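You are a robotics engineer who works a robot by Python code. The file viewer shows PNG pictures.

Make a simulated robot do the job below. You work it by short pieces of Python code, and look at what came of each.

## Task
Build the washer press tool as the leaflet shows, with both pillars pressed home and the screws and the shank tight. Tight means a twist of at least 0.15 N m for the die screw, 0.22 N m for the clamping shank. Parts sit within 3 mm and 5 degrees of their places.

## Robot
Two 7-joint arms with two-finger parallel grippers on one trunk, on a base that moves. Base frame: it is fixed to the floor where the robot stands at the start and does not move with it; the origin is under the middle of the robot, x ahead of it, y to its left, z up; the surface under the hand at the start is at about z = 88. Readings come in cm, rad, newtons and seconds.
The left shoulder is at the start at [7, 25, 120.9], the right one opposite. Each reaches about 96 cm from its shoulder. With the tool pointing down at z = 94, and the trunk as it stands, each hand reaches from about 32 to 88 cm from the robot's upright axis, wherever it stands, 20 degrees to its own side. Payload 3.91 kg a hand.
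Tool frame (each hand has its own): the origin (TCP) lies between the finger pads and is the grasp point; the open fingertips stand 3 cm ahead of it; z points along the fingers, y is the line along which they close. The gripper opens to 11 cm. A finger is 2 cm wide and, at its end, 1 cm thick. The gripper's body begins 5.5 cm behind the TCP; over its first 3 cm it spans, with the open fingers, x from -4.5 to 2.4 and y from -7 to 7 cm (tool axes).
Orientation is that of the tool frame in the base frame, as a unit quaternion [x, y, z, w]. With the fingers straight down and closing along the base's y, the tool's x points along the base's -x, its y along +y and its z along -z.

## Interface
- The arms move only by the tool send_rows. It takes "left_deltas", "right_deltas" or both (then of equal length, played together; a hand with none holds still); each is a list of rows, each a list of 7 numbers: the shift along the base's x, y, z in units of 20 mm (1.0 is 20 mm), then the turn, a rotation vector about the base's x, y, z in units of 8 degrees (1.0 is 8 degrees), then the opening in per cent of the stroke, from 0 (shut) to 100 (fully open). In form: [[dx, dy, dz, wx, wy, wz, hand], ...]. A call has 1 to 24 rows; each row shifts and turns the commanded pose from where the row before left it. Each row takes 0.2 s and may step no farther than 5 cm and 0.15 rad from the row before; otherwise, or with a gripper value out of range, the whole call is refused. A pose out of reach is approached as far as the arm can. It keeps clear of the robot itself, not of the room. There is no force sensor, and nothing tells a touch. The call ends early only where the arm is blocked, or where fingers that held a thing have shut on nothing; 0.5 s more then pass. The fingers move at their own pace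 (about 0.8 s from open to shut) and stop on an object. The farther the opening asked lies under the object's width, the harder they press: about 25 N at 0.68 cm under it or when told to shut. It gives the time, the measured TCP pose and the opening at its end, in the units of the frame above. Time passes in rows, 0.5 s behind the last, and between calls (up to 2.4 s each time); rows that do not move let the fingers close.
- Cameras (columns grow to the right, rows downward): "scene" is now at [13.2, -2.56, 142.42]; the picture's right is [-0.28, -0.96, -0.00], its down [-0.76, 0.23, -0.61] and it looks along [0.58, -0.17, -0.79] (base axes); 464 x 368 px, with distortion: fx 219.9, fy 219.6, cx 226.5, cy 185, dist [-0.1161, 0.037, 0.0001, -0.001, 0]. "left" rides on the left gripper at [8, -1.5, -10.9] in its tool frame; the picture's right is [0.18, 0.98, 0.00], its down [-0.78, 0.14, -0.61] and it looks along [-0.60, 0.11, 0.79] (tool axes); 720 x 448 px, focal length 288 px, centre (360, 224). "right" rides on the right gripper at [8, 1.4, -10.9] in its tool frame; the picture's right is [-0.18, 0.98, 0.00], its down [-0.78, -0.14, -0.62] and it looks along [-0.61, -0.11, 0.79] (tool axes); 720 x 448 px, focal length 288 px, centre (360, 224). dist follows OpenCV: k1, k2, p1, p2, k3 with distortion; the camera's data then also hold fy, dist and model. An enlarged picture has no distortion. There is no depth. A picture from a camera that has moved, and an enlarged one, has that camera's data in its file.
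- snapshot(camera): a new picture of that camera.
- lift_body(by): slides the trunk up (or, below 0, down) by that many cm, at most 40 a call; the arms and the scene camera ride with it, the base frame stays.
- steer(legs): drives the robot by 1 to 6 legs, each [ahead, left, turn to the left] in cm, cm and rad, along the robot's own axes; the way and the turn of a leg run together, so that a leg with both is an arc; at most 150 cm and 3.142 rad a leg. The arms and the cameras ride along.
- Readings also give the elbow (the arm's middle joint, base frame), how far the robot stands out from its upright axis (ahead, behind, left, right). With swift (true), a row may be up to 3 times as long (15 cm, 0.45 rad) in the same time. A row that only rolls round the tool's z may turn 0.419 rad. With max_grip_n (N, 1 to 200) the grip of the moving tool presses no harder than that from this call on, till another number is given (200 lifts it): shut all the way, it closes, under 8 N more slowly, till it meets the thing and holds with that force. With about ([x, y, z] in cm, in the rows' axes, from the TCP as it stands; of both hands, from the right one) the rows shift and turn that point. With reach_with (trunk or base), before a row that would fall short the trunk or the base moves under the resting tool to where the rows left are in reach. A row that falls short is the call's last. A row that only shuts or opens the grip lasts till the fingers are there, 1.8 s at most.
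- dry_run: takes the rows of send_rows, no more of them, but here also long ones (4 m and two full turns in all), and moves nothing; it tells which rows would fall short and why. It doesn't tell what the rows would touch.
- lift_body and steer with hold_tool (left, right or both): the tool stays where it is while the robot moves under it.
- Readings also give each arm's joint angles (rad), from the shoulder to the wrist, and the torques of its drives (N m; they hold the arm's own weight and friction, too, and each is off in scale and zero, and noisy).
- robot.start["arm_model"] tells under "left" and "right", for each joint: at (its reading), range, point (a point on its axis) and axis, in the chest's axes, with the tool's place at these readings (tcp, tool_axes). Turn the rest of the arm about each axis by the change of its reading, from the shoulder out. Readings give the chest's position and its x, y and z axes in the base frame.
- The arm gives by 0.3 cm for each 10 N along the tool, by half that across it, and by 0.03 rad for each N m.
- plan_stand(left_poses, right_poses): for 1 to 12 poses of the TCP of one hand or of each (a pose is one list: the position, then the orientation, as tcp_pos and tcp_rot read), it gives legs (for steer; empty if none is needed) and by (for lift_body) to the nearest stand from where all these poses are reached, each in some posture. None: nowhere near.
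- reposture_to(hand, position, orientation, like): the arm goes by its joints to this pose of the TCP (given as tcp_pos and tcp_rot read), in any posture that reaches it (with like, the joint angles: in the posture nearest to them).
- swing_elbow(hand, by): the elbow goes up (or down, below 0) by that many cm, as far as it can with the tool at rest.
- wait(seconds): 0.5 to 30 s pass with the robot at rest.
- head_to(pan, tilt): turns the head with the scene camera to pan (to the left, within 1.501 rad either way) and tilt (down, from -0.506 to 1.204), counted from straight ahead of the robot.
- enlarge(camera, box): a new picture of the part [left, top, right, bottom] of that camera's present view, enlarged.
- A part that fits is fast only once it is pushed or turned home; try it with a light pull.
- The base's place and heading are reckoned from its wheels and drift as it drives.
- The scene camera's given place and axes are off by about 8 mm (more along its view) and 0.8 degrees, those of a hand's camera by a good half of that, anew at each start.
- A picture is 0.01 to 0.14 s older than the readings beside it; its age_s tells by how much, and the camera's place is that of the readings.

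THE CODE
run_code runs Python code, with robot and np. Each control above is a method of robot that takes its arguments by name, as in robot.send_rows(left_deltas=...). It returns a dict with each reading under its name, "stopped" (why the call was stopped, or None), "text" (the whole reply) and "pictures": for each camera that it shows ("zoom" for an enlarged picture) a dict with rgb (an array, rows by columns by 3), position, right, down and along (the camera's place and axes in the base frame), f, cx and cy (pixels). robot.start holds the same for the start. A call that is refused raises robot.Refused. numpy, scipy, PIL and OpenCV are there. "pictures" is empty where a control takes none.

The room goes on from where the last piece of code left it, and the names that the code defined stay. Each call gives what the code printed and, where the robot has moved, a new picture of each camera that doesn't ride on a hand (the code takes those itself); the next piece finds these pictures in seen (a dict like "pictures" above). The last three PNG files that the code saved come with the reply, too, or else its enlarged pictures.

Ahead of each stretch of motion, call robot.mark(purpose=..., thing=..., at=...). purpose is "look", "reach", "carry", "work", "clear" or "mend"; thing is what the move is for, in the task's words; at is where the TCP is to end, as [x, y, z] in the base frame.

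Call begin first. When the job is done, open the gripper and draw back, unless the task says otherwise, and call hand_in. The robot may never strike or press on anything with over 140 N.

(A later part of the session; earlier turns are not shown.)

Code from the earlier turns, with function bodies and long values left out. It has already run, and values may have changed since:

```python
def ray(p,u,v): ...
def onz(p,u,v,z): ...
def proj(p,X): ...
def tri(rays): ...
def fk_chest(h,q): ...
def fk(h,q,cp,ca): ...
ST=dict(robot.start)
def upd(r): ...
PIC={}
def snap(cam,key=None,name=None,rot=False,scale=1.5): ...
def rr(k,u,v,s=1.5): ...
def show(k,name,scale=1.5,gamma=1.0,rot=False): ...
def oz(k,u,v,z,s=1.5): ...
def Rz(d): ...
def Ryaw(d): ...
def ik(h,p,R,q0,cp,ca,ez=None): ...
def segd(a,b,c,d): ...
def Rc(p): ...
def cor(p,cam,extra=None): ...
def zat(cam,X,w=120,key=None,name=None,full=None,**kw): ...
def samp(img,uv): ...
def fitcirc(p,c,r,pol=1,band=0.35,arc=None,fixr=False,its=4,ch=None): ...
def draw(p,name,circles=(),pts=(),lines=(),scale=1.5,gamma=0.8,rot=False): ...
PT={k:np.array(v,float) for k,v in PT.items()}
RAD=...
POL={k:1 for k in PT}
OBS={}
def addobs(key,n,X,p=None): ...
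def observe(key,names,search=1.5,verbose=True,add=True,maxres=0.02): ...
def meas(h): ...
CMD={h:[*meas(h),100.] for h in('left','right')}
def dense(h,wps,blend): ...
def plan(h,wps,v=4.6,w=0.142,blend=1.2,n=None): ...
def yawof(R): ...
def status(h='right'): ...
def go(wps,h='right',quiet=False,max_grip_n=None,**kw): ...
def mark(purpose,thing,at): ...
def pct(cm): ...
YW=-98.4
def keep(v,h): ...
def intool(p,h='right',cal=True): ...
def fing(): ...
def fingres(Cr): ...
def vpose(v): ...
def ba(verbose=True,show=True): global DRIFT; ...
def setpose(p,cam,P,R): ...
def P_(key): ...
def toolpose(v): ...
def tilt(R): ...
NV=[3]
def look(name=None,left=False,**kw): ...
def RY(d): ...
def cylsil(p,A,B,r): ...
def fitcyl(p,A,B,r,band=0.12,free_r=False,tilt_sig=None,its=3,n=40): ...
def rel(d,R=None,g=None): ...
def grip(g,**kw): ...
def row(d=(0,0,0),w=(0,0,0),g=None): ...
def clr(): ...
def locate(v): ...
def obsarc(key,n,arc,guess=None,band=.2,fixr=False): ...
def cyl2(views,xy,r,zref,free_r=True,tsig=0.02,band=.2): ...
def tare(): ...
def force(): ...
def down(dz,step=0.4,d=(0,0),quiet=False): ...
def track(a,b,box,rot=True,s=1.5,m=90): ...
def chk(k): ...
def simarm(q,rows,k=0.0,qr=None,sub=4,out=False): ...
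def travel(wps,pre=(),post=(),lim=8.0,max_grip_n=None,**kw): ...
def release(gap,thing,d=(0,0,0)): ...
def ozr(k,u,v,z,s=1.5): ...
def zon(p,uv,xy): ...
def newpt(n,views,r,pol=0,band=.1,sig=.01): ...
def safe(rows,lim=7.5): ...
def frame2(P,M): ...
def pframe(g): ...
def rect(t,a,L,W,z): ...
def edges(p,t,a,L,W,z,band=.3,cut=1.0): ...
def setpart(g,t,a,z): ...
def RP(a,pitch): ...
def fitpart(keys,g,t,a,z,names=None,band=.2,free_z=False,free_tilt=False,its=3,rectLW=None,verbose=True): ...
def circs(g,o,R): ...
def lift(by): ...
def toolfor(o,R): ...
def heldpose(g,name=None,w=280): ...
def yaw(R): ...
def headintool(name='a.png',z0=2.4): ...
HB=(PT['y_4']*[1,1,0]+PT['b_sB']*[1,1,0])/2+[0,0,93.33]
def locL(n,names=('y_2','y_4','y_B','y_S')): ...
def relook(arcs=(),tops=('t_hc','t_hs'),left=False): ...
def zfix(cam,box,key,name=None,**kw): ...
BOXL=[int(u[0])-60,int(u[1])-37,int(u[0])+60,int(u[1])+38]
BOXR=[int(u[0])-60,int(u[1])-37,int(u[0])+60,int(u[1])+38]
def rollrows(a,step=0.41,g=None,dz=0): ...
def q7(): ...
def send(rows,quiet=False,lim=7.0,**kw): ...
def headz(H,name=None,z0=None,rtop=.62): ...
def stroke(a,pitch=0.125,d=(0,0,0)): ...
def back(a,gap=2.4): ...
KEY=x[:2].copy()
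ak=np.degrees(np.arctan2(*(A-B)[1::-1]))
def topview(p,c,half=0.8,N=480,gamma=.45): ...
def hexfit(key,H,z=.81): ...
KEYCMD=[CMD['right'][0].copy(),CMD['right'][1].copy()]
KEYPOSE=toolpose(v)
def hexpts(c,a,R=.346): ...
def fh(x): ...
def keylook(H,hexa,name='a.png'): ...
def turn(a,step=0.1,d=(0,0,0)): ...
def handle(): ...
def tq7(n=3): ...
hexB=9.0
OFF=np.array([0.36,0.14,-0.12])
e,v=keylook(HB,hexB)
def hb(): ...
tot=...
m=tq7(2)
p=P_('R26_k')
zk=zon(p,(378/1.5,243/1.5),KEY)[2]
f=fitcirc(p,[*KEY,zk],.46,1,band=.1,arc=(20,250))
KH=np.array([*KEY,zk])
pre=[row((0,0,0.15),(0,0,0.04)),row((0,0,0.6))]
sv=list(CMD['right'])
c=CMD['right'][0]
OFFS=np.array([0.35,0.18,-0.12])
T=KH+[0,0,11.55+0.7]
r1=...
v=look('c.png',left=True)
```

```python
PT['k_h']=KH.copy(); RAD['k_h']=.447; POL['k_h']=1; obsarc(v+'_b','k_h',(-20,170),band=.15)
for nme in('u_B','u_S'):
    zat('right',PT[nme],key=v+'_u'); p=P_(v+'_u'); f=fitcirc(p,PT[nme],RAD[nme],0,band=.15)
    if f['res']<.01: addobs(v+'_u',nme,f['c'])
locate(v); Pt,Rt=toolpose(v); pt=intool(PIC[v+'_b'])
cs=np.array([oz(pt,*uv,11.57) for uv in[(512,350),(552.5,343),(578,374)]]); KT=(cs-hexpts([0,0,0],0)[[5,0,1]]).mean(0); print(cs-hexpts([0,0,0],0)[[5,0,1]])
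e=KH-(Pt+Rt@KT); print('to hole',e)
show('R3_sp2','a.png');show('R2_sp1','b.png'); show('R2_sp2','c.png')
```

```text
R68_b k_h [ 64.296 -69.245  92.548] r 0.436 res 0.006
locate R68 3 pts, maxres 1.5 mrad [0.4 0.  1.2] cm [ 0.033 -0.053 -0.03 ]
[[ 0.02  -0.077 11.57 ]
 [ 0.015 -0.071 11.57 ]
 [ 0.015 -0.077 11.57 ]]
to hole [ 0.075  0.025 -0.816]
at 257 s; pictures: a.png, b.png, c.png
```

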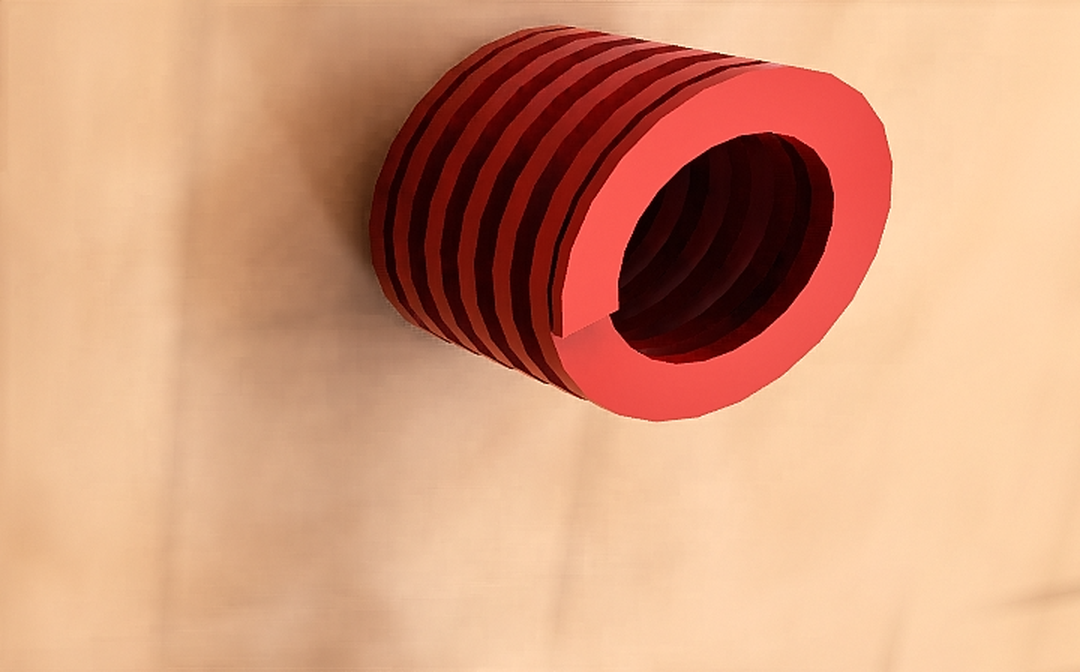

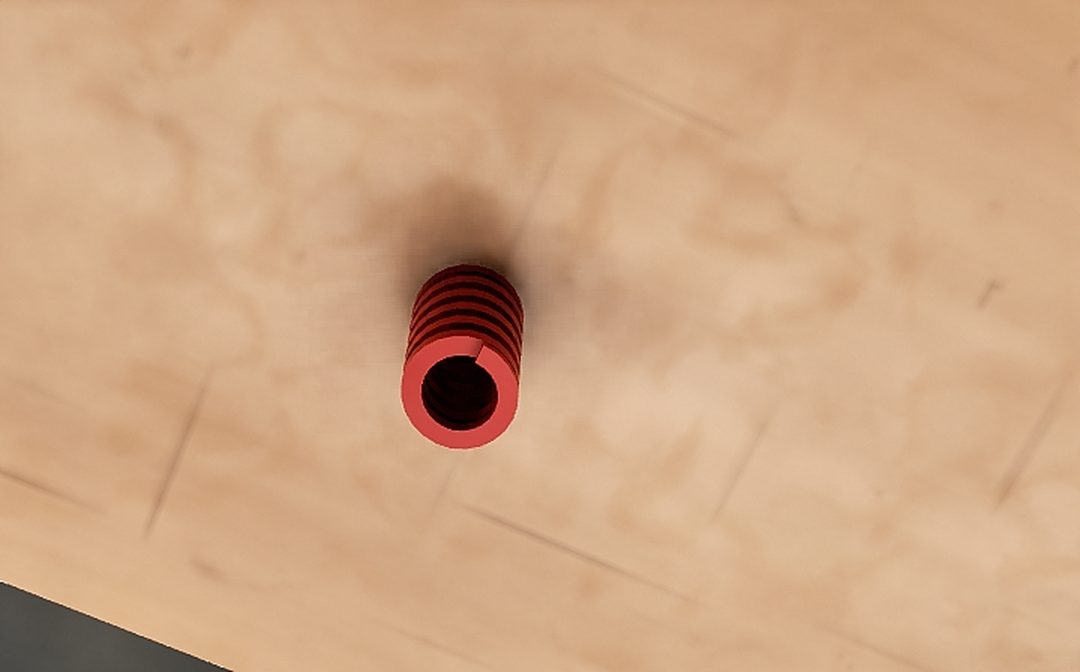

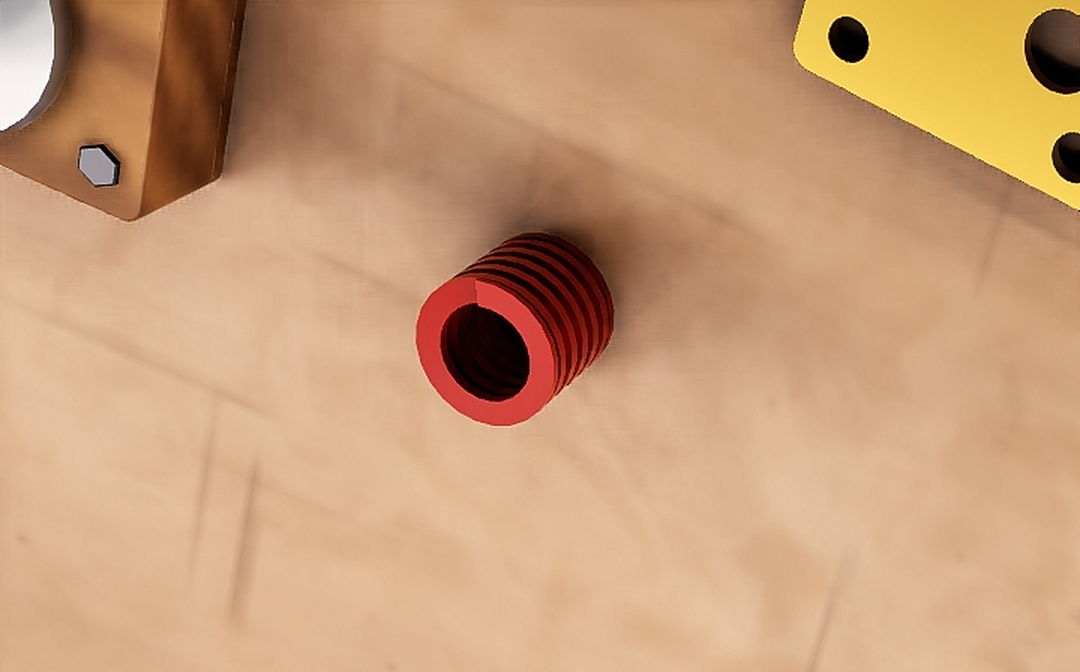

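```python
send({'right':[row((0.05,0.015,-0.3)),row((0,0,-0.3)),row((0,0,-0.25)),row((0,0,-0.25)),row((0,0,-0.2))]}); F=force()
if ST['right_tcp_pos'][2]<103.9 and F[2]<6:
    down(CMD['right'][0][2]-(KEYCMD[0][2]-0.05),0.6)
v=look('a.png'); print(toolpose(v)[0],KEYPOSE[0])
newpt('g_2',[('R3_sp2',722,247),('R2_sp2',485,352),('R1_rack',749,454),('L1_rack',672,557)],1.02,pol=1,band=.15,sig=.03)
p=P_('R2_sp1'); f=fitcirc(p,oz(p,460,393,PT['g_2'][2]),1.02,1,band=.15); PT['g_1']=f['c']; print(f['c'],f['r']); print(fitcirc(p,f['c'],1.6,0,band=.15,arc=(-70,100))['r'])
```

```text
right t 258.5 pos [ 64.32 -69.16 103.61] err [-0.419 -0.077  0.232] rot err mrad [0.2 2.8 1.1] yaw -97.9 gap 1.76
  q [ 1.035  1.695 -1.894  1.11  -1.031  0.867 -1.749] elbow [ 36.84 -58.42 145.99] chest z 144.83 tq [ 0.32 14.3   6.41 -3.48 -0.01  0.15 -0.09]
  force on tool N [-0.2  1.3  0. ] dtq7 -0.16
right t 260.1 pos [ 64.29 -69.23 100.26] err [-0.449 -0.147  0.19 ] rot err mrad [-1.3  1.5  1.1] yaw -97.9 gap 1.76
  q [ 0.995  1.623 -1.963  1.047 -0.915  0.798 -1.808] elbow [ 39.26 -57.61 144.47] chest z 144.83 tq [ 1.65 15.43  5.68 -3.45  0.16  0.34 -0.03]
  force on tool N [ 1.2  0.8 -2.2] dtq7 -0.10
[ 64.34  -69.264 100.275] [ 64.314 -69.413 100.241]
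   R3_sp2 r 0.998 res 0.011
   R2_sp2 r 0.997 res 0.009
   R1_rack r 0.991 res 0.015
   L1_rack r 0.966 res 0.014
g_2 [ 69.401 -49.24   92.907] [0.001 0.006 0.007 0.004]
[ 77.893 -26.547  92.907] 1.0134105643989757
1.5311265647874872
at 260 s; pictures: scene, a.png
```

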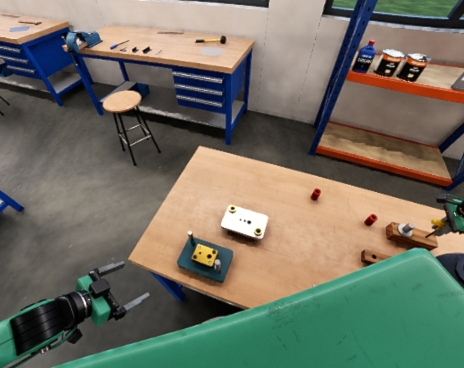

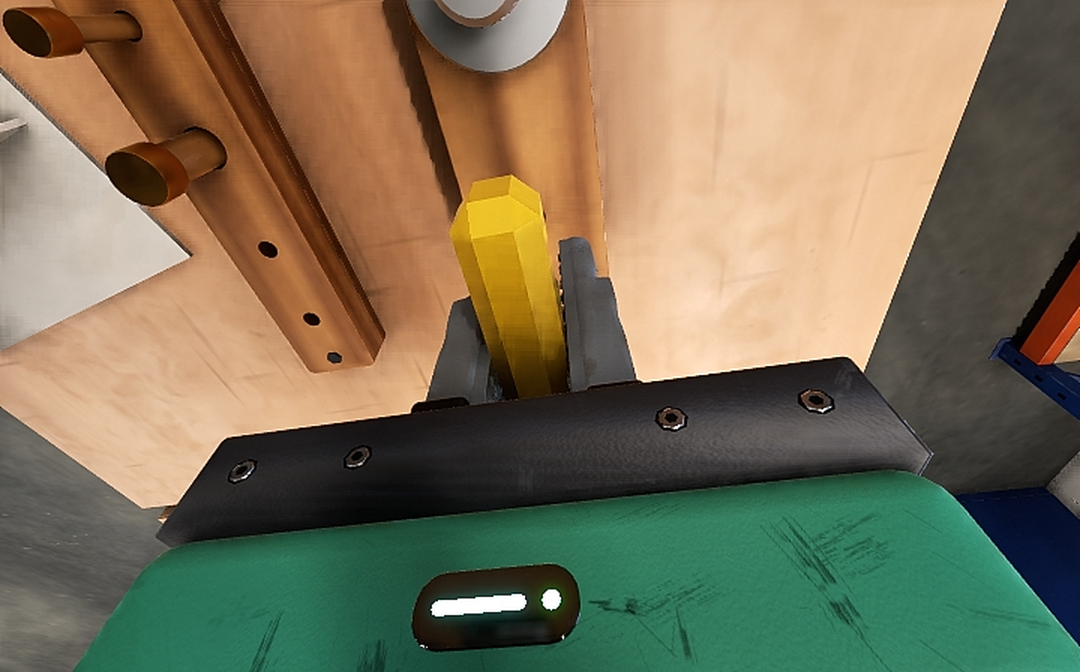

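```python
release(4.0,'T-handle key',d=(0,0,-0.1)); c=CMD['right'][0]
G=np.array([*PT['g_2'][:2],94.1]); OFFS=np.array([0.37,0.15,-0.15])
mark('reach','spring',G)
travel([((c[0],c[1],108.5),),((67,-58,107),RY(YW),pct(5.2)),(G+OFFS+[0,0,7],),(G+OFFS+[0,0,3],)])
v=look('a.png'); zat('right',PT['g_2'],w=130,key=v+'_g'); p=P_(v+'_g'); f=fitcirc(p,PT['g_2'],1.0,1,band=.3); e=f['c']-toolpose(v)[0]; print(f['c'],f['r'],f['res'],e)
```

```text
rows 10 pred q [ 0.951  1.499 -1.728  1.373 -1.436  0.806 -1.12 ] elbow [ 43. -55. 142.] [ 43. -56. 142.] min clearance 20.9 end [27.7 22.3] [27.4 22.1]
right t 263.5 pos [ 69.45 -49.22  97.1 ] err [-0.321 -0.13   0.15 ] rot err mrad [ 3.4  8.3 -1.9] yaw -98.5 gap 5.24
  q [ 0.929  1.499 -1.703  1.37  -1.429  0.808 -1.124] elbow [ 43.2  -55.23 141.54] chest z 144.82 tq [ 4.73 14.37  7.21 -0.33  0.05  0.09 -0.08]
[ 69.501 -49.282  92.907] 0.9738642006541707 0.012777081253622424 [-0.034 -0.025 -4.248]
at 263 s; pictures: scene, a.png
```

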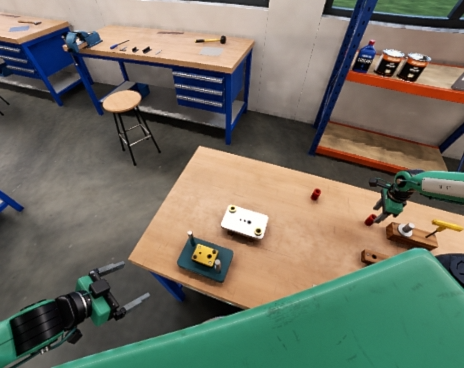

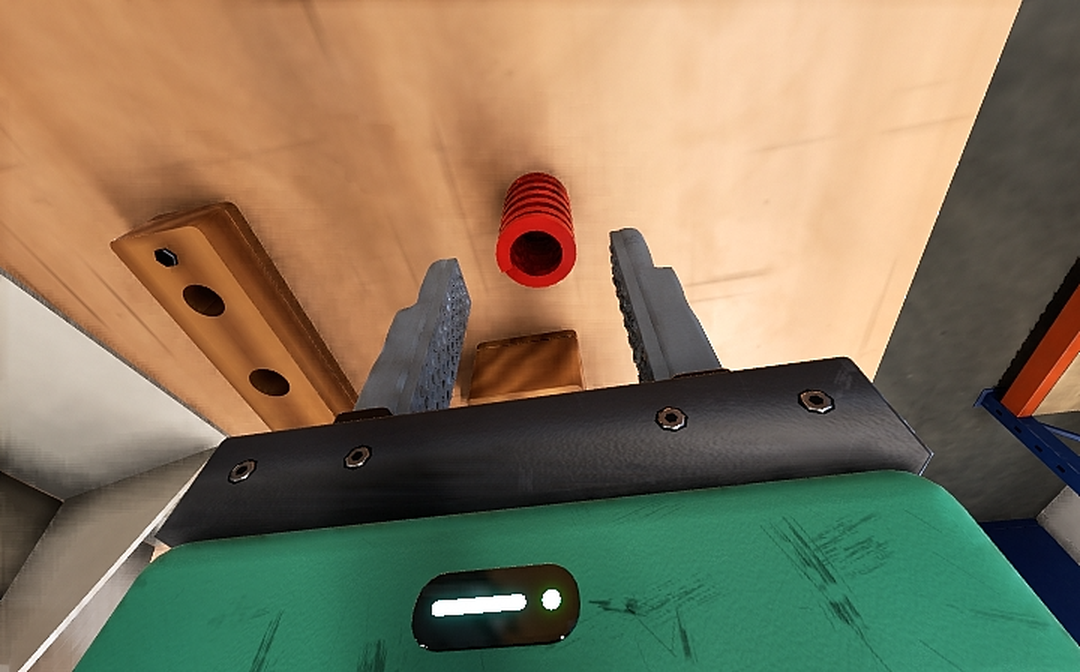

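```python
import inspect
status()
```

```text
right t 263.5 pos [ 69.45 -49.22  97.1 ] err [-0.321 -0.13   0.15 ] rot err mrad [ 3.4  8.3 -1.9] yaw -98.5 gap 5.24
  q [ 0.929  1.499 -1.703  1.37  -1.429  0.808 -1.124] elbow [ 43.2  -55.23 141.54] chest z 144.82 tq [ 4.73 14.37  7.21 -0.33  0.05  0.09 -0.08]
at 263 s; pictures: none, as the robot has not moved
```

```python
print(CMD['right'], OFF, BOXL, BOXR)
v=look('r.png'); print(v)
```

```text
[array([ 69.771, -49.09 ,  96.95 ]), array([[ 0.146,  0.989, -0.   ],
       [ 0.989, -0.146, -0.   ],
       [ 0.   , -0.   , -1.   ]]), 47.27272727272727] [ 0.36  0.14 -0.12] [244, 77, 364, 152] [297, 142, 417, 217]
R71
at 263 s; pictures: r.png
```

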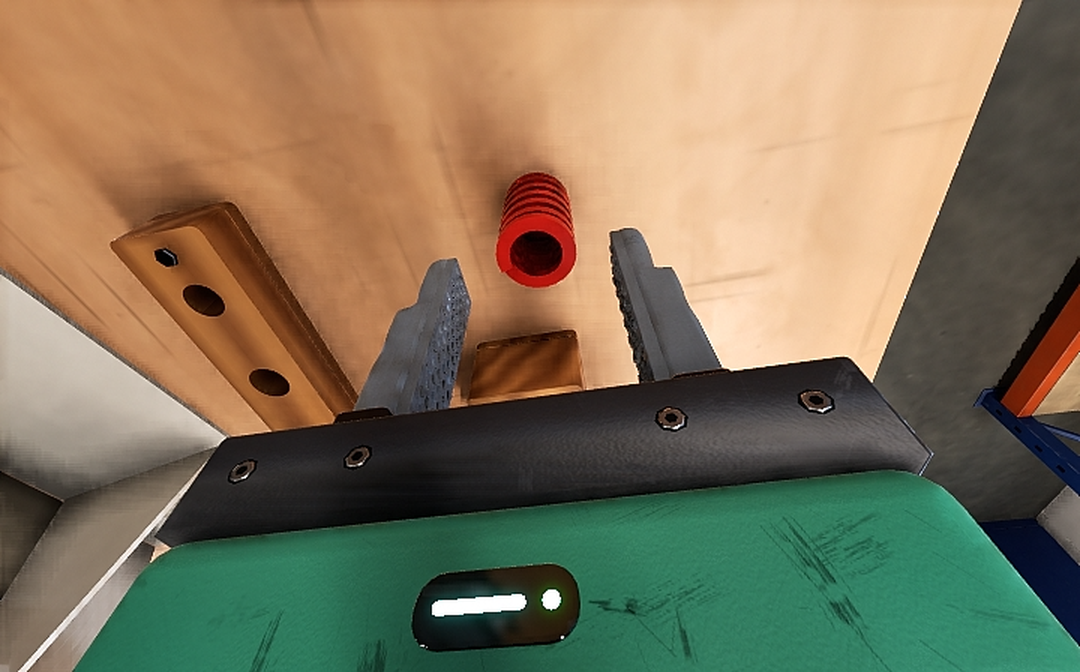

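```python
mark('reach','spring',[69.4,-49.24,94.1])
rows=[row((0,0,-1.0)),row((0,0,-1.3)),row((0,0,-0.7)),row(g=0)]
send({'right':rows},max_grip_n=25)
v=look('r.png'); z=zfix('right',[290,140,430,227],v+'_s','z.png')
pt=intool(z)
print(ST['right_finger_gap'])
```

```text
right t 265.8 pos [ 69.37 -49.2   94.11] err [-0.401 -0.11   0.16 ] rot err mrad [-1.3  1.5 -0.6] yaw -98.4 gap 2.95
  q [ 0.881  1.445 -1.719  1.309 -1.401  0.749 -1.145] elbow [ 44.01 -54.38 140.08] chest z 144.82 tq [ 5.42 15.07  6.62 -0.35 -0.05  0.17 -0.04]
2.95
at 266 s; pictures: scene, r.png, z.png
```

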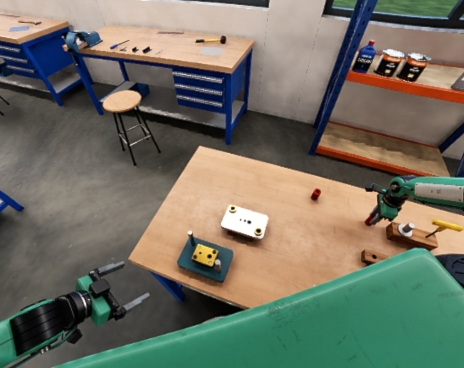

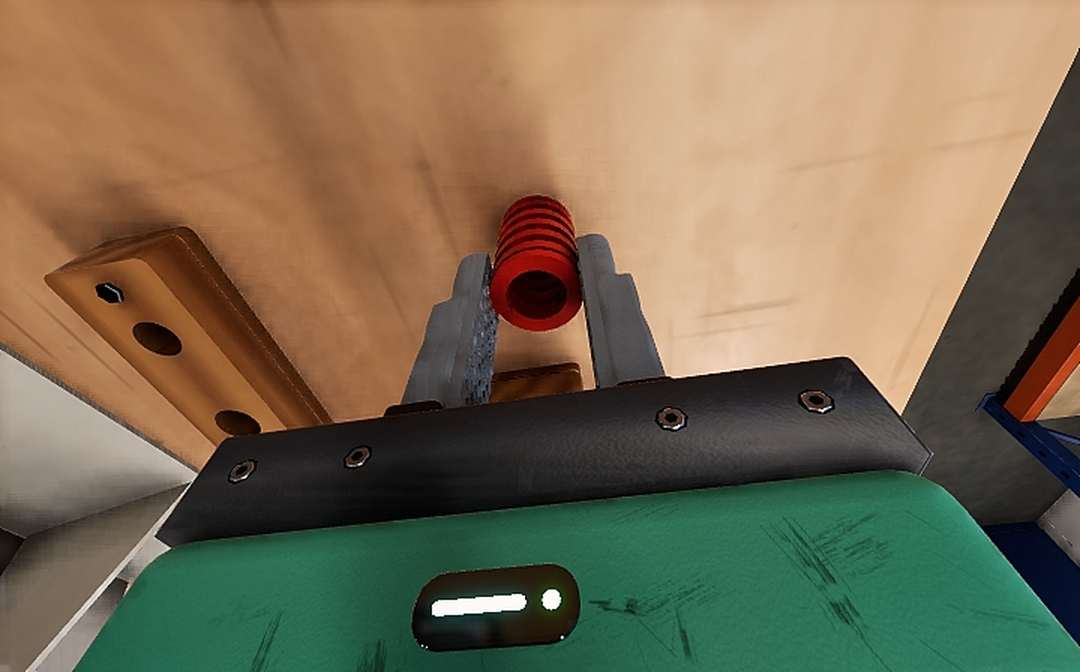

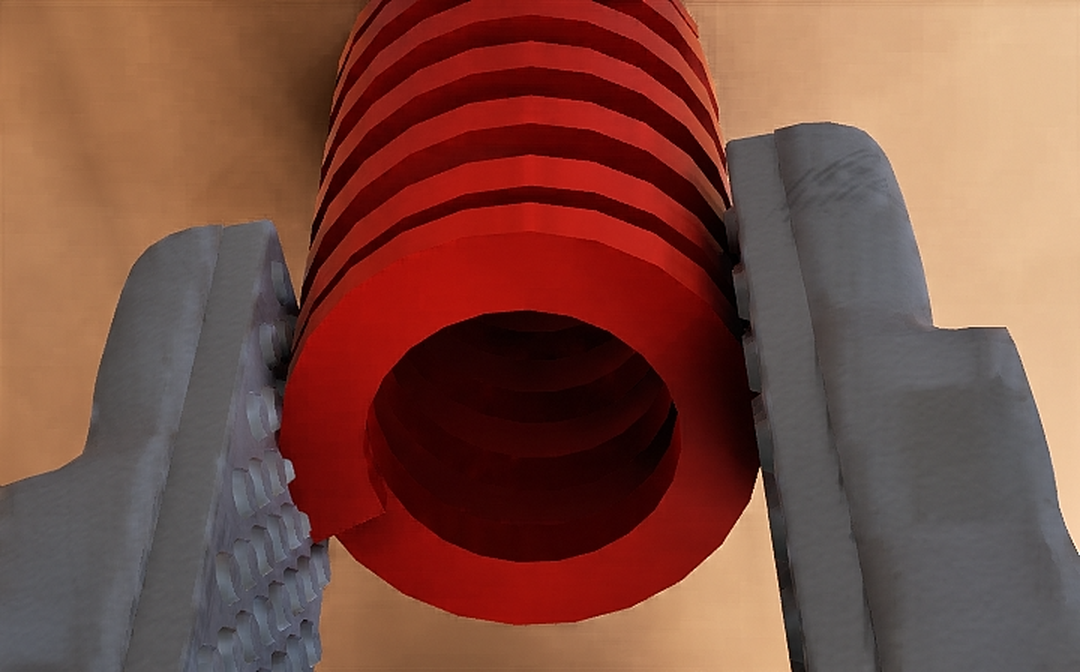

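```python
z=zfix('right',[270,118,450,230],v+'_s')
pt=intool(z)
for zz in (1.1,1.2,1.3):
    f=fitcirc(pt,[0,0,zz],1.02,1,band=.25); print(zz,f['c'],f['r'],f['res'])
    f2=fitcirc(pt,[0,0,zz],1.55,0,band=.2,arc=(120,240)); print('   outer',f2['c'],f2['r'],f2['res'])
f3=fitcirc(pt,[0,0,6.16],1.55,0,band=.25,arc=(-60,60),fixr=True); print('bottom',f3['c'],f3['res'])
draw(pt,'z.png',[(f['c'],f['r']),(f3['c'],1.55)])
```

```text
1.1 [0.111 0.048 1.1  ] 0.9471315831471703 0.015157100494943399
   outer [0.124 0.079 1.1  ] 1.475754612976084 0.00317400057558348
1.2 [0.048 0.036 1.2  ] 0.9552397195195386 0.015557644980974172
   outer [0.06  0.067 1.2  ] 1.4883856646364084 0.003148338460904565
1.3 [-0.016  0.024  1.3  ] 0.9634091346785961 0.015705610882073173
   outer [-0.003  0.056  1.3  ] 1.5007017498298851 0.003025990437121151
bottom [-0.011  0.021  6.16 ] 0.006300090483559062
at 266 s; pictures: z.png
```

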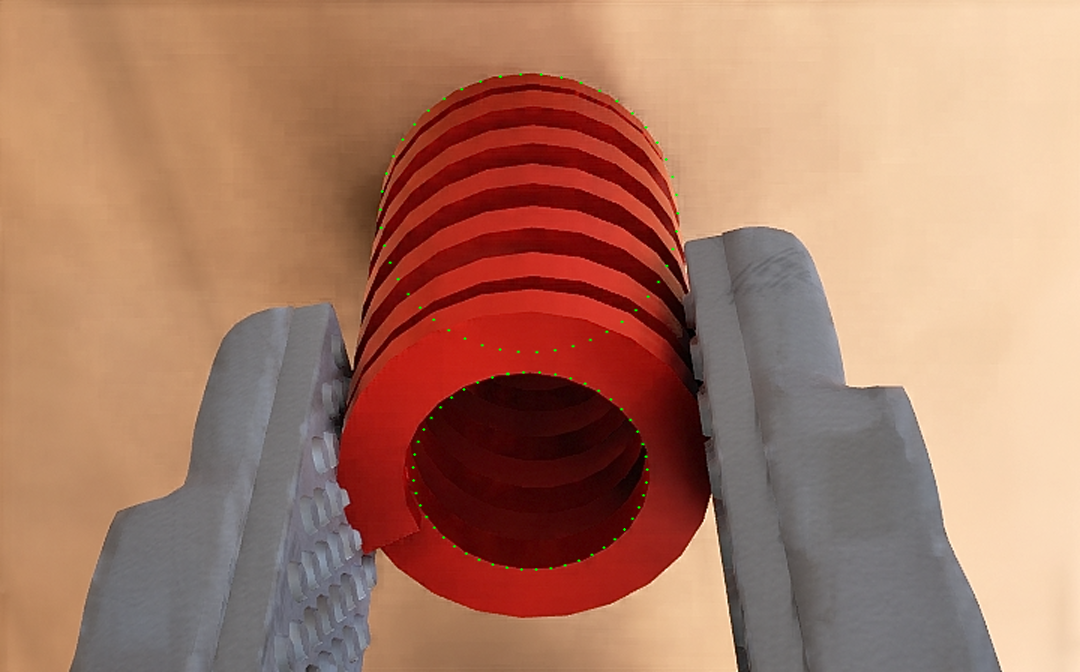

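```python
print(RAD['g_1'],RAD['g_2'],[k for k in OBS if k[1] in('g_1','g_2')])
zat('scene',PT['g_1']-[0,0,2],w=60,name='s.png')
for k in PIC:
    v_=k.split('_')[0]
    for n in('g_1','g_2'):
        if (v_,n) in OBS:
            p=P_(k); u=proj(p,PT[n]); H,W=p['rgb'].shape[:2]
            if 20<u[0]<W-20 and 20<u[1]<H-20 and p['f']>500:
                f=fitcirc(p,PT[n],1.0,1,band=.25); f2=fitcirc(p,PT[n],1.53,0,band=.2)
                print(k,n,'f',round(p['f']),'dist %.0f'%np.linalg.norm(p['position']-PT[n]),'ri %.3f ro %.3f'%(f['r'],f2['r']))
```

```text
Traceback (most recent call last):
  File "code121", line 1, in <module>
    print(RAD['g_1'],RAD['g_2'],[k for k in OBS if k[1] in('g_1','g_2')])
          ~~~^^^^^^^
KeyError: 'g_1'
at 266 s; pictures: none, as the robot has not moved
```

```python
zat('scene',PT['g_1']-[0,0,2],w=60,name='s.png')
L=[]
for k in PIC:
    try: p=P_(k)
    except Exception as e: continue
    for n in('g_1','g_2'):
        u=proj(p,PT[n]); H,W=p['rgb'].shape[:2]; d=np.linalg.norm(p['position']-PT[n])
        if 20<u[0]<W-20 and 20<u[1]<H-20 and (PT[n]-p['position'])@p['along']>0: L.append((round(p['f']/d,1),k,n))
print(sorted([l for l in L if l[2]=='g_1'])[::-1][:8]); print(sorted([l for l in L if l[2]=='g_2'])[::-1][:12])
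```

```text
[(np.float64(24.6), 'R2_sp1', 'g_1'), (np.float64(21.1), 'L2_sp1', 'g_1'), (np.float64(19.1), 'L3_t', 'g_1'), (np.float64(19.1), 'L26_t', 'g_1'), (np.float64(19.1), 'L11_t', 'g_1'), (np.float64(12.9), 'S1_die', 'g_1'), (np.float64(12.3), 'S2_sp1', 'g_1'), (np.float64(11.5), 'Lx_g', 'g_1')]
[(np.float64(94.6), 'R70_g', 'g_2'), (np.float64(80.8), 'R72_s', 'g_2'), (np.float64(50.3), 'R3_sp2', 'g_2'), (np.float64(25.0), 'R2_sp2', 'g_2'), (np.float64(20.2), 'R72', 'g_2'), (np.float64(17.4), 'L0_yel', 'g_2'), (np.float64(17.1), 'R71', 'g_2'), (np.float64(17.1), 'R70', 'g_2'), (np.float64(16.9), 'R21', 'g_2'), (np.float64(14.3), 'R1_rack', 'g_2'), (np.float64(12.2), 'L1_rack', 'g_2'), (np.float64(10.9), 'S2_sp2', 'g_2')]
at 266 s; pictures: s.png
```

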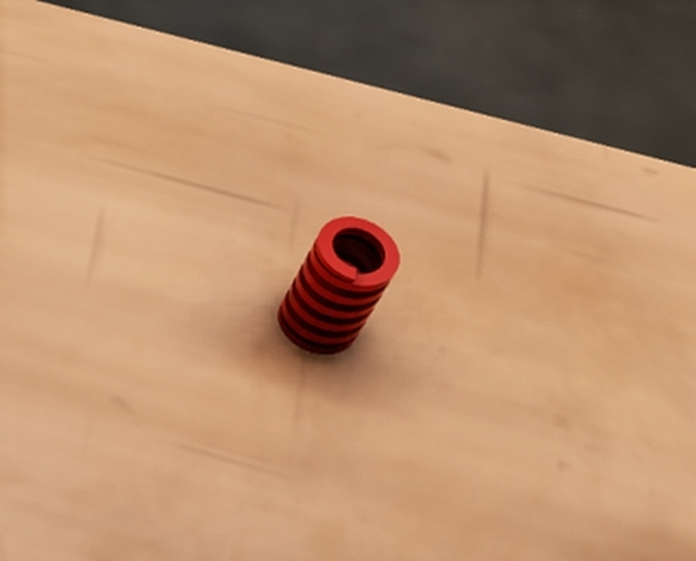

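```python
ims=[]
for k,n in [('R2_sp1','g_1'),('L2_sp1','g_1'),('R2_sp2','g_2'),('R3_sp2','g_2'),('R70_g','g_2')]:
    p=P_(k); f=fitcirc(p,PT[n],1.0,1,band=.3); f2=fitcirc(p,f['c'],1.53,0,band=.15); c=fitcyl(p,PT[n]-[0,0,4.5],PT[n]-[0,0,.5],1.55,band=.3,free_r=True,tilt_sig=0)
    print(k,n,'ri %.3f ro %.3f'%(f['r'],f2['r']),'cyl r %.3f'%c['r'],f['c'])
print([k for k in PIC if 'leaf' in k.lower() or 'lf' in k.lower()])
```

```text
Traceback (most recent call last):
  File "code123", line 3, in <module>
    p=P_(k); f=fitcirc(p,PT[n],1.0,1,band=.3); f2=fitcirc(p,f['c'],1.53,0,band=.15); c=fitcyl(p,PT[n]-[0,0,4.5],PT[n]-[0,0,.5],1.55,band=.3,free_r=True,tilt_sig=0)
                                                                                       ~~~~~~^^^^^^^^^^^^^^^^^^^^^^^^^^^^^^^^^^^^^^^^^^^^^^^^^^^^^^^^^^^^^^^^^^^^^^
  File "code29", line 17, in fitcyl
    Ps=np.array(Ps); D=Ps-o; D/=np.linalg.norm(D,axis=1)[:,None]
                       ~~^~
ValueError: operands could not be broadcast together with shapes (0,) (3,)
at 266 s; pictures: none, as the robot has not moved
```

```python
for k,n in [('R2_sp1','g_1'),('L2_sp1','g_1'),('R2_sp2','g_2'),('R3_sp2','g_2'),('R70_g','g_2')]:
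    p=P_(k); f=fitcirc(p,PT[n],1.0,1,band=.3); f2=fitcirc(p,f['c'],1.53,0,band=.15)
    print(k,n,'ri %.3f ro %.3f'%(f['r'],f2['r']),f['c'])
print([k for k in PIC if 'leaf' in k.lower() or 'lf' in k.lower()])
```

```text
R2_sp1 g_1 ri 1.015 ro 1.551 [ 77.89  -26.547  92.907]
L2_sp1 g_1 ri 0.981 ro 1.524 [ 77.939 -26.563  92.907]
R2_sp2 g_2 ri 0.996 ro 1.534 [ 69.395 -49.242  92.907]
R3_sp2 g_2 ri 0.995 ro 1.530 [ 69.399 -49.24   92.907]
R70_g g_2 ri 0.974 ro 1.564 [ 69.501 -49.282  92.907]
['L32_leaf', 'L32_leaf2']
at 266 s; pictures: none, as the robot has not moved
```

```python
T=np.array([*PT['b_S'][:2],107.2])
mark('carry','spring',[*T[:2],96.9])
p0=CMD['right'][0]
travel([(p0+[0,0,4],None,None),(np.array([60,-22,107.5]),None,None),(T+OFF+[1,-3,1.0],None,None),(T+OFF,None,None)],blend=2.0)
def springlook(pil,names=('r.png','l.png')):
    v=look(left=True); n=NV[0]
    zfix('right',[270,88,450,200],v+'_s'); zat('left',[*PT[pil][:2],100],w=140,key=f'L{n}_s',name=names[1],rot=True,gamma=.8)
    show(v+'_s',names[0],gamma=.7); return n
n=springlook('b_S')
```

```text
rows 19 pred q [ 1.129  0.351 -1.559  1.819 -2.005  1.536  0.531] elbow [ 57. -16. 129.] [ 56. -17. 126.] min clearance 21.0 end [22.8 27. ] [21.2 24.9]
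right t 270.8 pos [ 45.49  18.68 107.18] err [-0.333 -0.074  0.1  ] rot err mrad [ 0.  -0.  -0.6] yaw -98.4 gap 2.95
  q [ 1.166  0.356 -1.604  1.826 -1.986  1.501  0.548] elbow [ 58.07 -16.37 129.66] chest z 144.81 tq [15.18  1.37  9.66  6.89 -0.15  0.25  0.03]
at 271 s; pictures: scene, l.png, r.png
```

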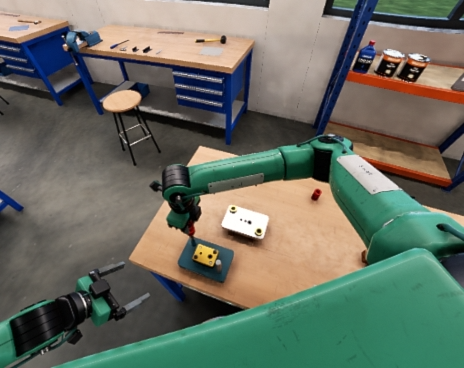

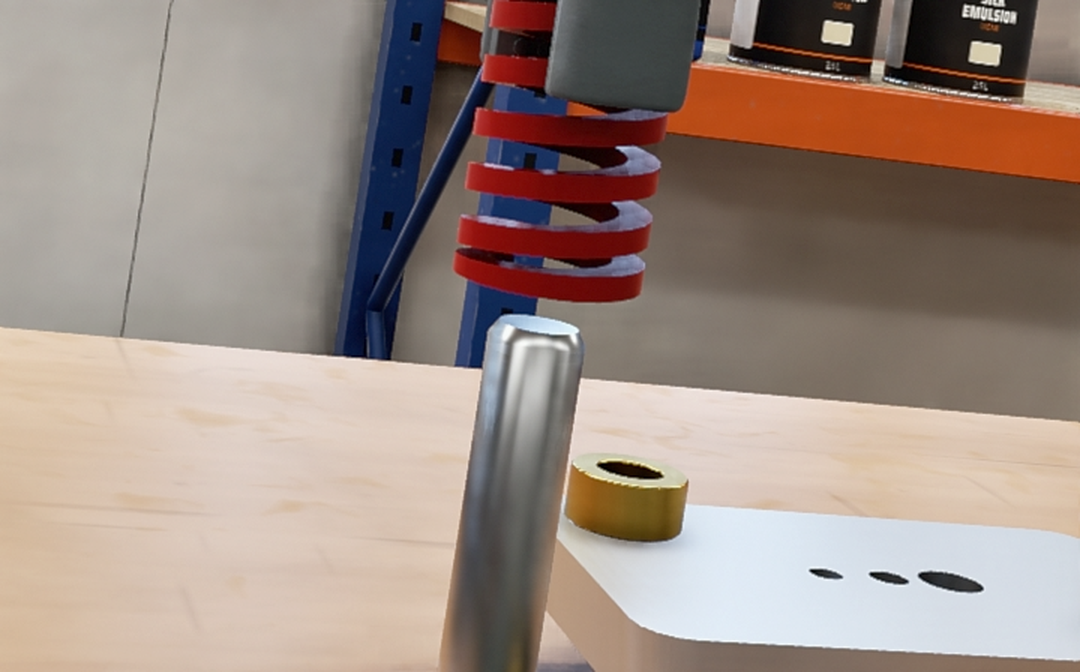

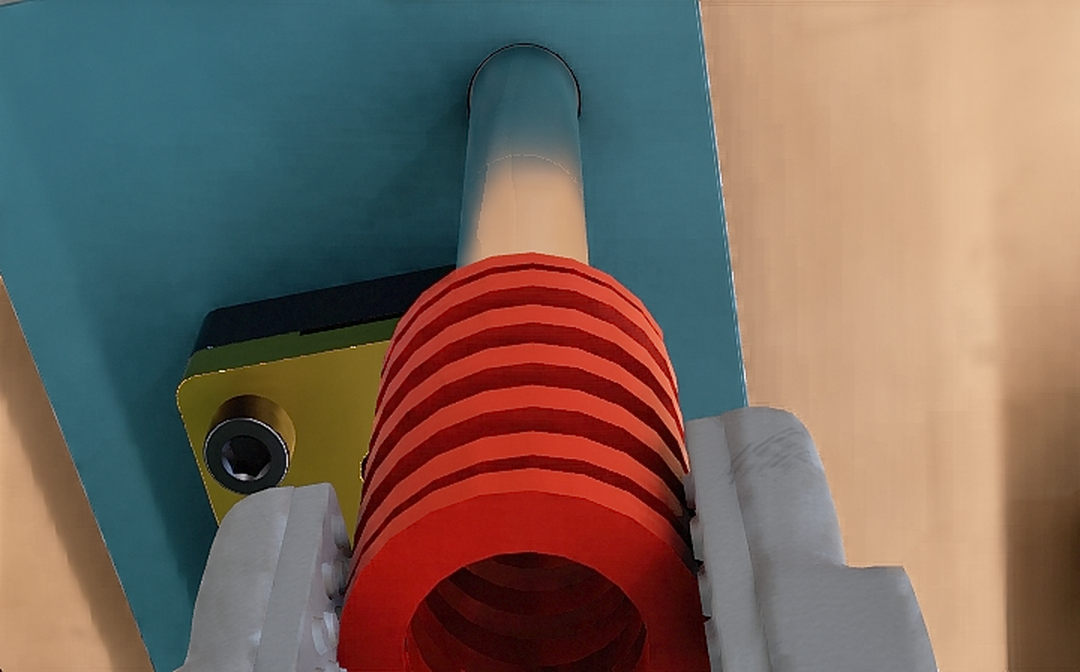

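```python
tare()
dz=[.3,.5,.6,.8,1.4,2,2,1.5,.75,.4]; print(sum(dz))
rows=[row((0,0,-d)) for d in dz]; rows[0][0]+=-.01/2; rows[0][1]+=.075/2
send({'right':rows}); force()
v=look('r.png',left=True); zat('left',[*PT['b_S'][:2],94],w=160,name='l.png',rot=True,gamma=.8);
```

```text
10.25
right t 273.3 pos [45.51 18.64 96.93] err [-0.303 -0.189  0.1  ] rot err mrad [-2.8  0.2  0.9] yaw -98.4 gap 2.95
  q [ 1.038  0.321 -1.686  1.658 -2.114  1.353  0.487] elbow [ 55.63 -15.83 125.  ] chest z 144.81 tq [14.92  0.86  9.37  7.18 -0.01  0.07 -0.08]
  force on tool N [ 0.9 -0.4  0.5] dtq7 -0.11
at 273 s; pictures: scene, r.png, l.png
```

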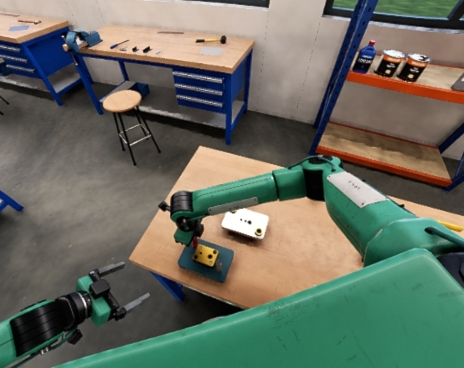

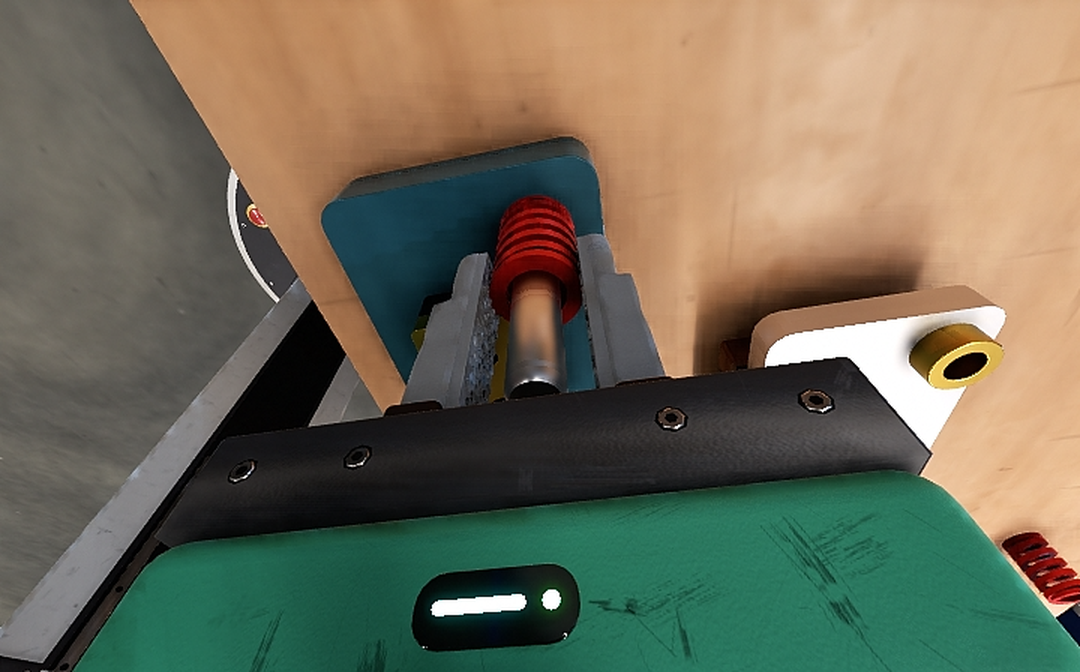

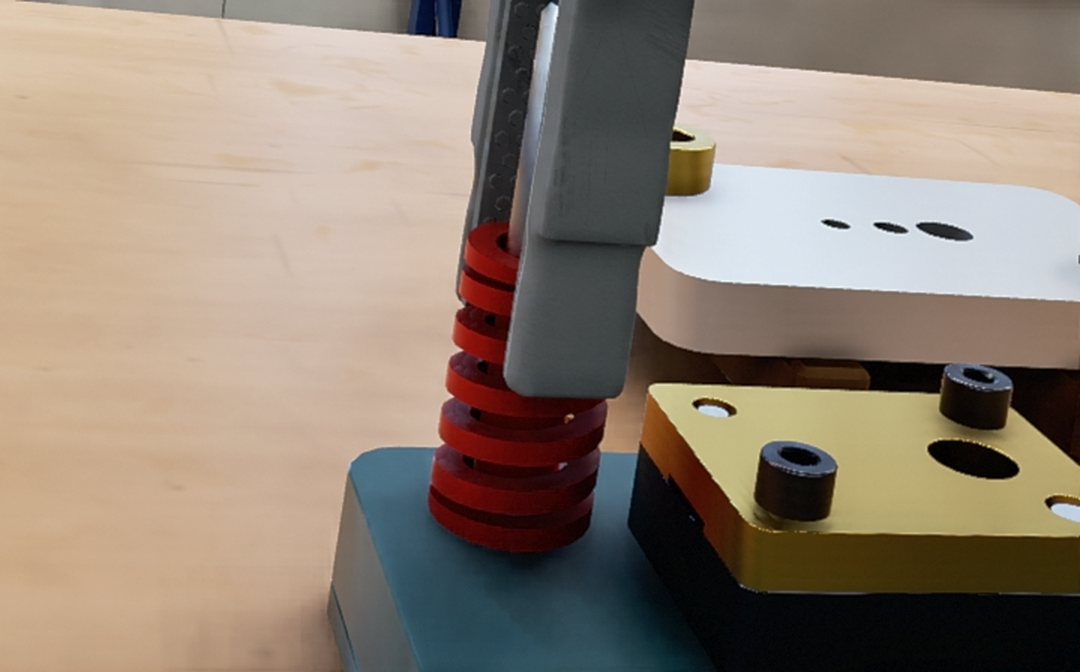

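```python
release(5.2,'spring')
G=np.array([*PT['g_1'][:2],94.1]); mark('reach','spring',G)
p0=CMD['right'][0]
travel([(p0+[0,0,8.5],None,None),(G+OFF+[-5,7,7],None,None),(G+OFF+[0,0,4.5],None,None),(G+OFF+[0,0,3],None,None)],blend=1.5)
v=look('r.png'); z=zfix('right',[270,88,450,200],v+'_s'); pt=intool(z); zt=ST['right_tcp_pos'][2]
f=fitcirc(pt,[0,0,zt-92.8],1.0,1,band=.4); f3=fitcirc(pt,[*f['c'][:2],zt-87.95],1.55,0,band=.25,arc=(-60,60),fixr=True); print(f['c'],f['r'],f3['c'],f3['res'])
draw(pt,'z.png',[(f['c'],f['r']),(f3['c'],1.55)]);
```

```text
rows 16 pred q [ 1.052  1.127 -1.608  1.31  -1.668  1.025 -0.729] elbow [ 52. -45. 136.] [ 52. -45. 135.] min clearance 21.1 end [24.4 25.2] [24.  24.7]
right t 278.0 pos [ 77.86 -26.61  97.11] err [-0.393 -0.203  0.13 ] rot err mrad [-1.3  1.5  0.9] yaw -98.4 gap 5.24
  q [ 1.058  1.129 -1.611  1.316 -1.669  1.028 -0.723] elbow [ 52.23 -45.49 135.55] chest z 144.83 tq [11.94 10.27  8.58  3.08 -0.16  0.26  0.04]
[ 0.013 -0.077  4.31 ] 0.9825650457278853 [ 0.028 -0.072  9.16 ] 0.00812784231855479
at 278 s; pictures: scene, r.png, z.png
```

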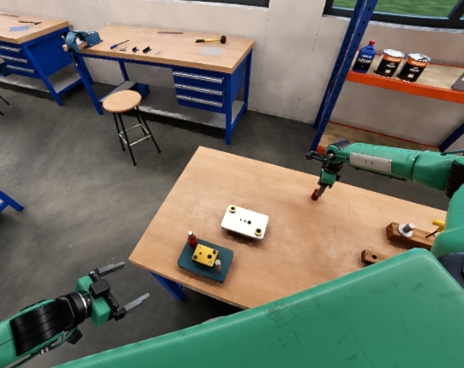

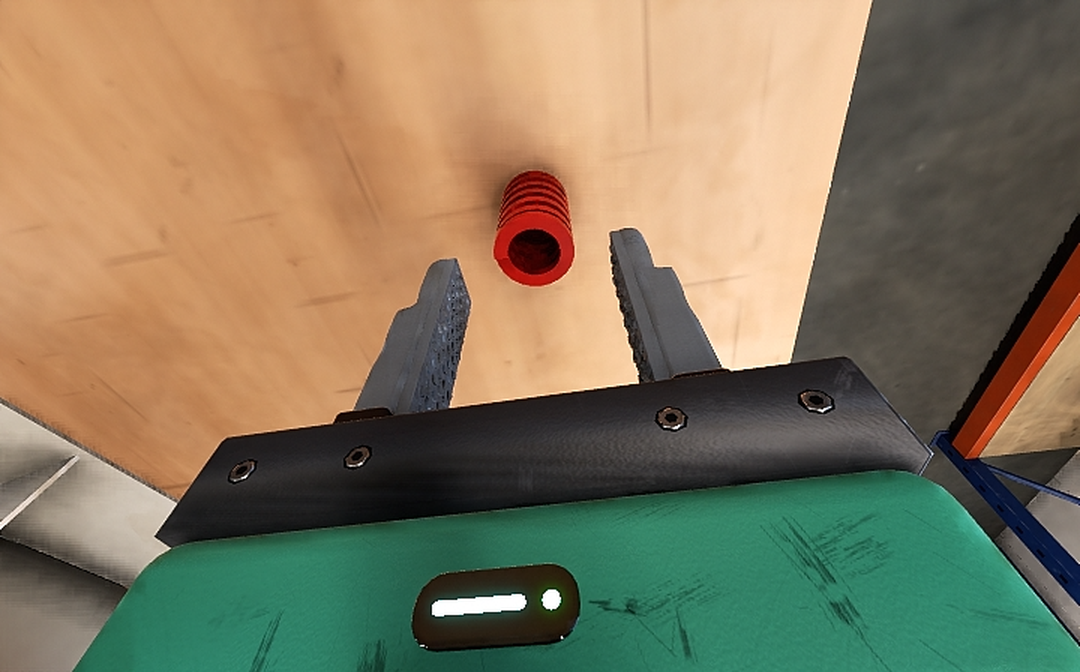

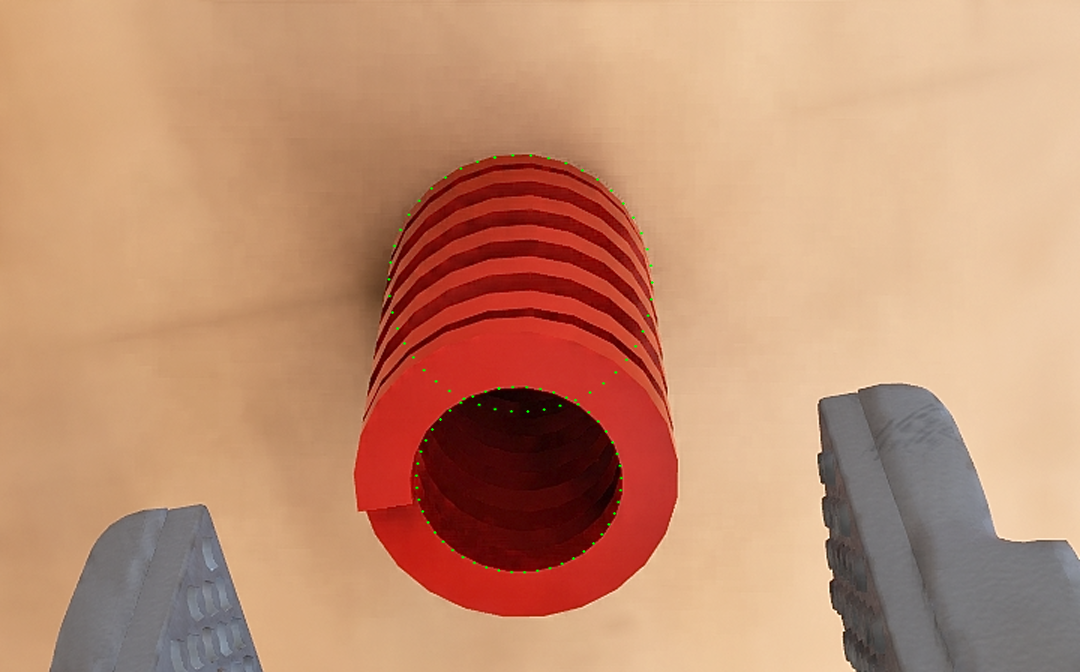

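```python
rows=[row((-.03,0,-1.0)),row((0,0,-1.3)),row((0,0,-0.7)),row(g=0)]
send({'right':rows},max_grip_n=25)
assert 2.8<ST['right_finger_gap']<3.15
v=look(); z=zfix('right',[270,118,450,230],v+'_s'); pt=intool(z)
f=fitcirc(pt,[0,0,1.3],1.0,1,band=.25); f3=fitcirc(pt,[0,0,6.16],1.55,0,band=.25,arc=(-60,60),fixr=True); print(f['c'],f['r'],f3['c'],f3['res'])
T=np.array([*PT['b_B'][:2],107.1]); mark('carry','spring',[*T[:2],96.9]); p0=CMD['right'][0]
O2=OFF+[-.02,.06,0]
travel([(p0+[0,0,4],None,None),(np.array([64,-14,107.5]),None,None),(T+O2+[2.5,-2,1.0],None,None),(T+O2,None,None)],blend=2.0)
n=springlook('b_B')
```

```text
right t 279.8 pos [ 78.   -26.39  94.11] err [-0.223  0.017  0.13 ] rot err mrad [-1.1  4.3 -0.6] yaw -98.4 gap 3.01
  q [ 1.014  1.084 -1.613  1.248 -1.662  0.984 -0.744] elbow [ 52.26 -44.4  134.12] chest z 144.83 tq [12.26 10.15  8.03  2.81  0.01  0.12  0.02]
[-0.004  0.019  1.3  ] 0.9750065162310565 [0.012 0.005 6.16 ] 0.0034172051437951767
  rows 15 pred q [ 1.075  0.528 -1.656  2.202 -2.113  1.561  0.755] elbow [ 57. -24. 128.] [ 57. -24. 126.] min clearance 20.1 end [21.4 23. ] [20.1 21.7]
right t 284.0 pos [ 37.91   7.7  107.11] err [-0.27  -0.067  0.13 ] rot err mrad [ 0.  -0.   0.9] yaw -98.4 gap 3.01
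  q [ 1.079  0.531 -1.665  2.203 -2.117  1.553  0.757] elbow [ 57.33 -23.71 127.97] chest z 144.78 tq [12.75  2.67  8.08  8.61  0.04  0.12 -0.04]
at 284 s; pictures: scene, l.png, r.png
```

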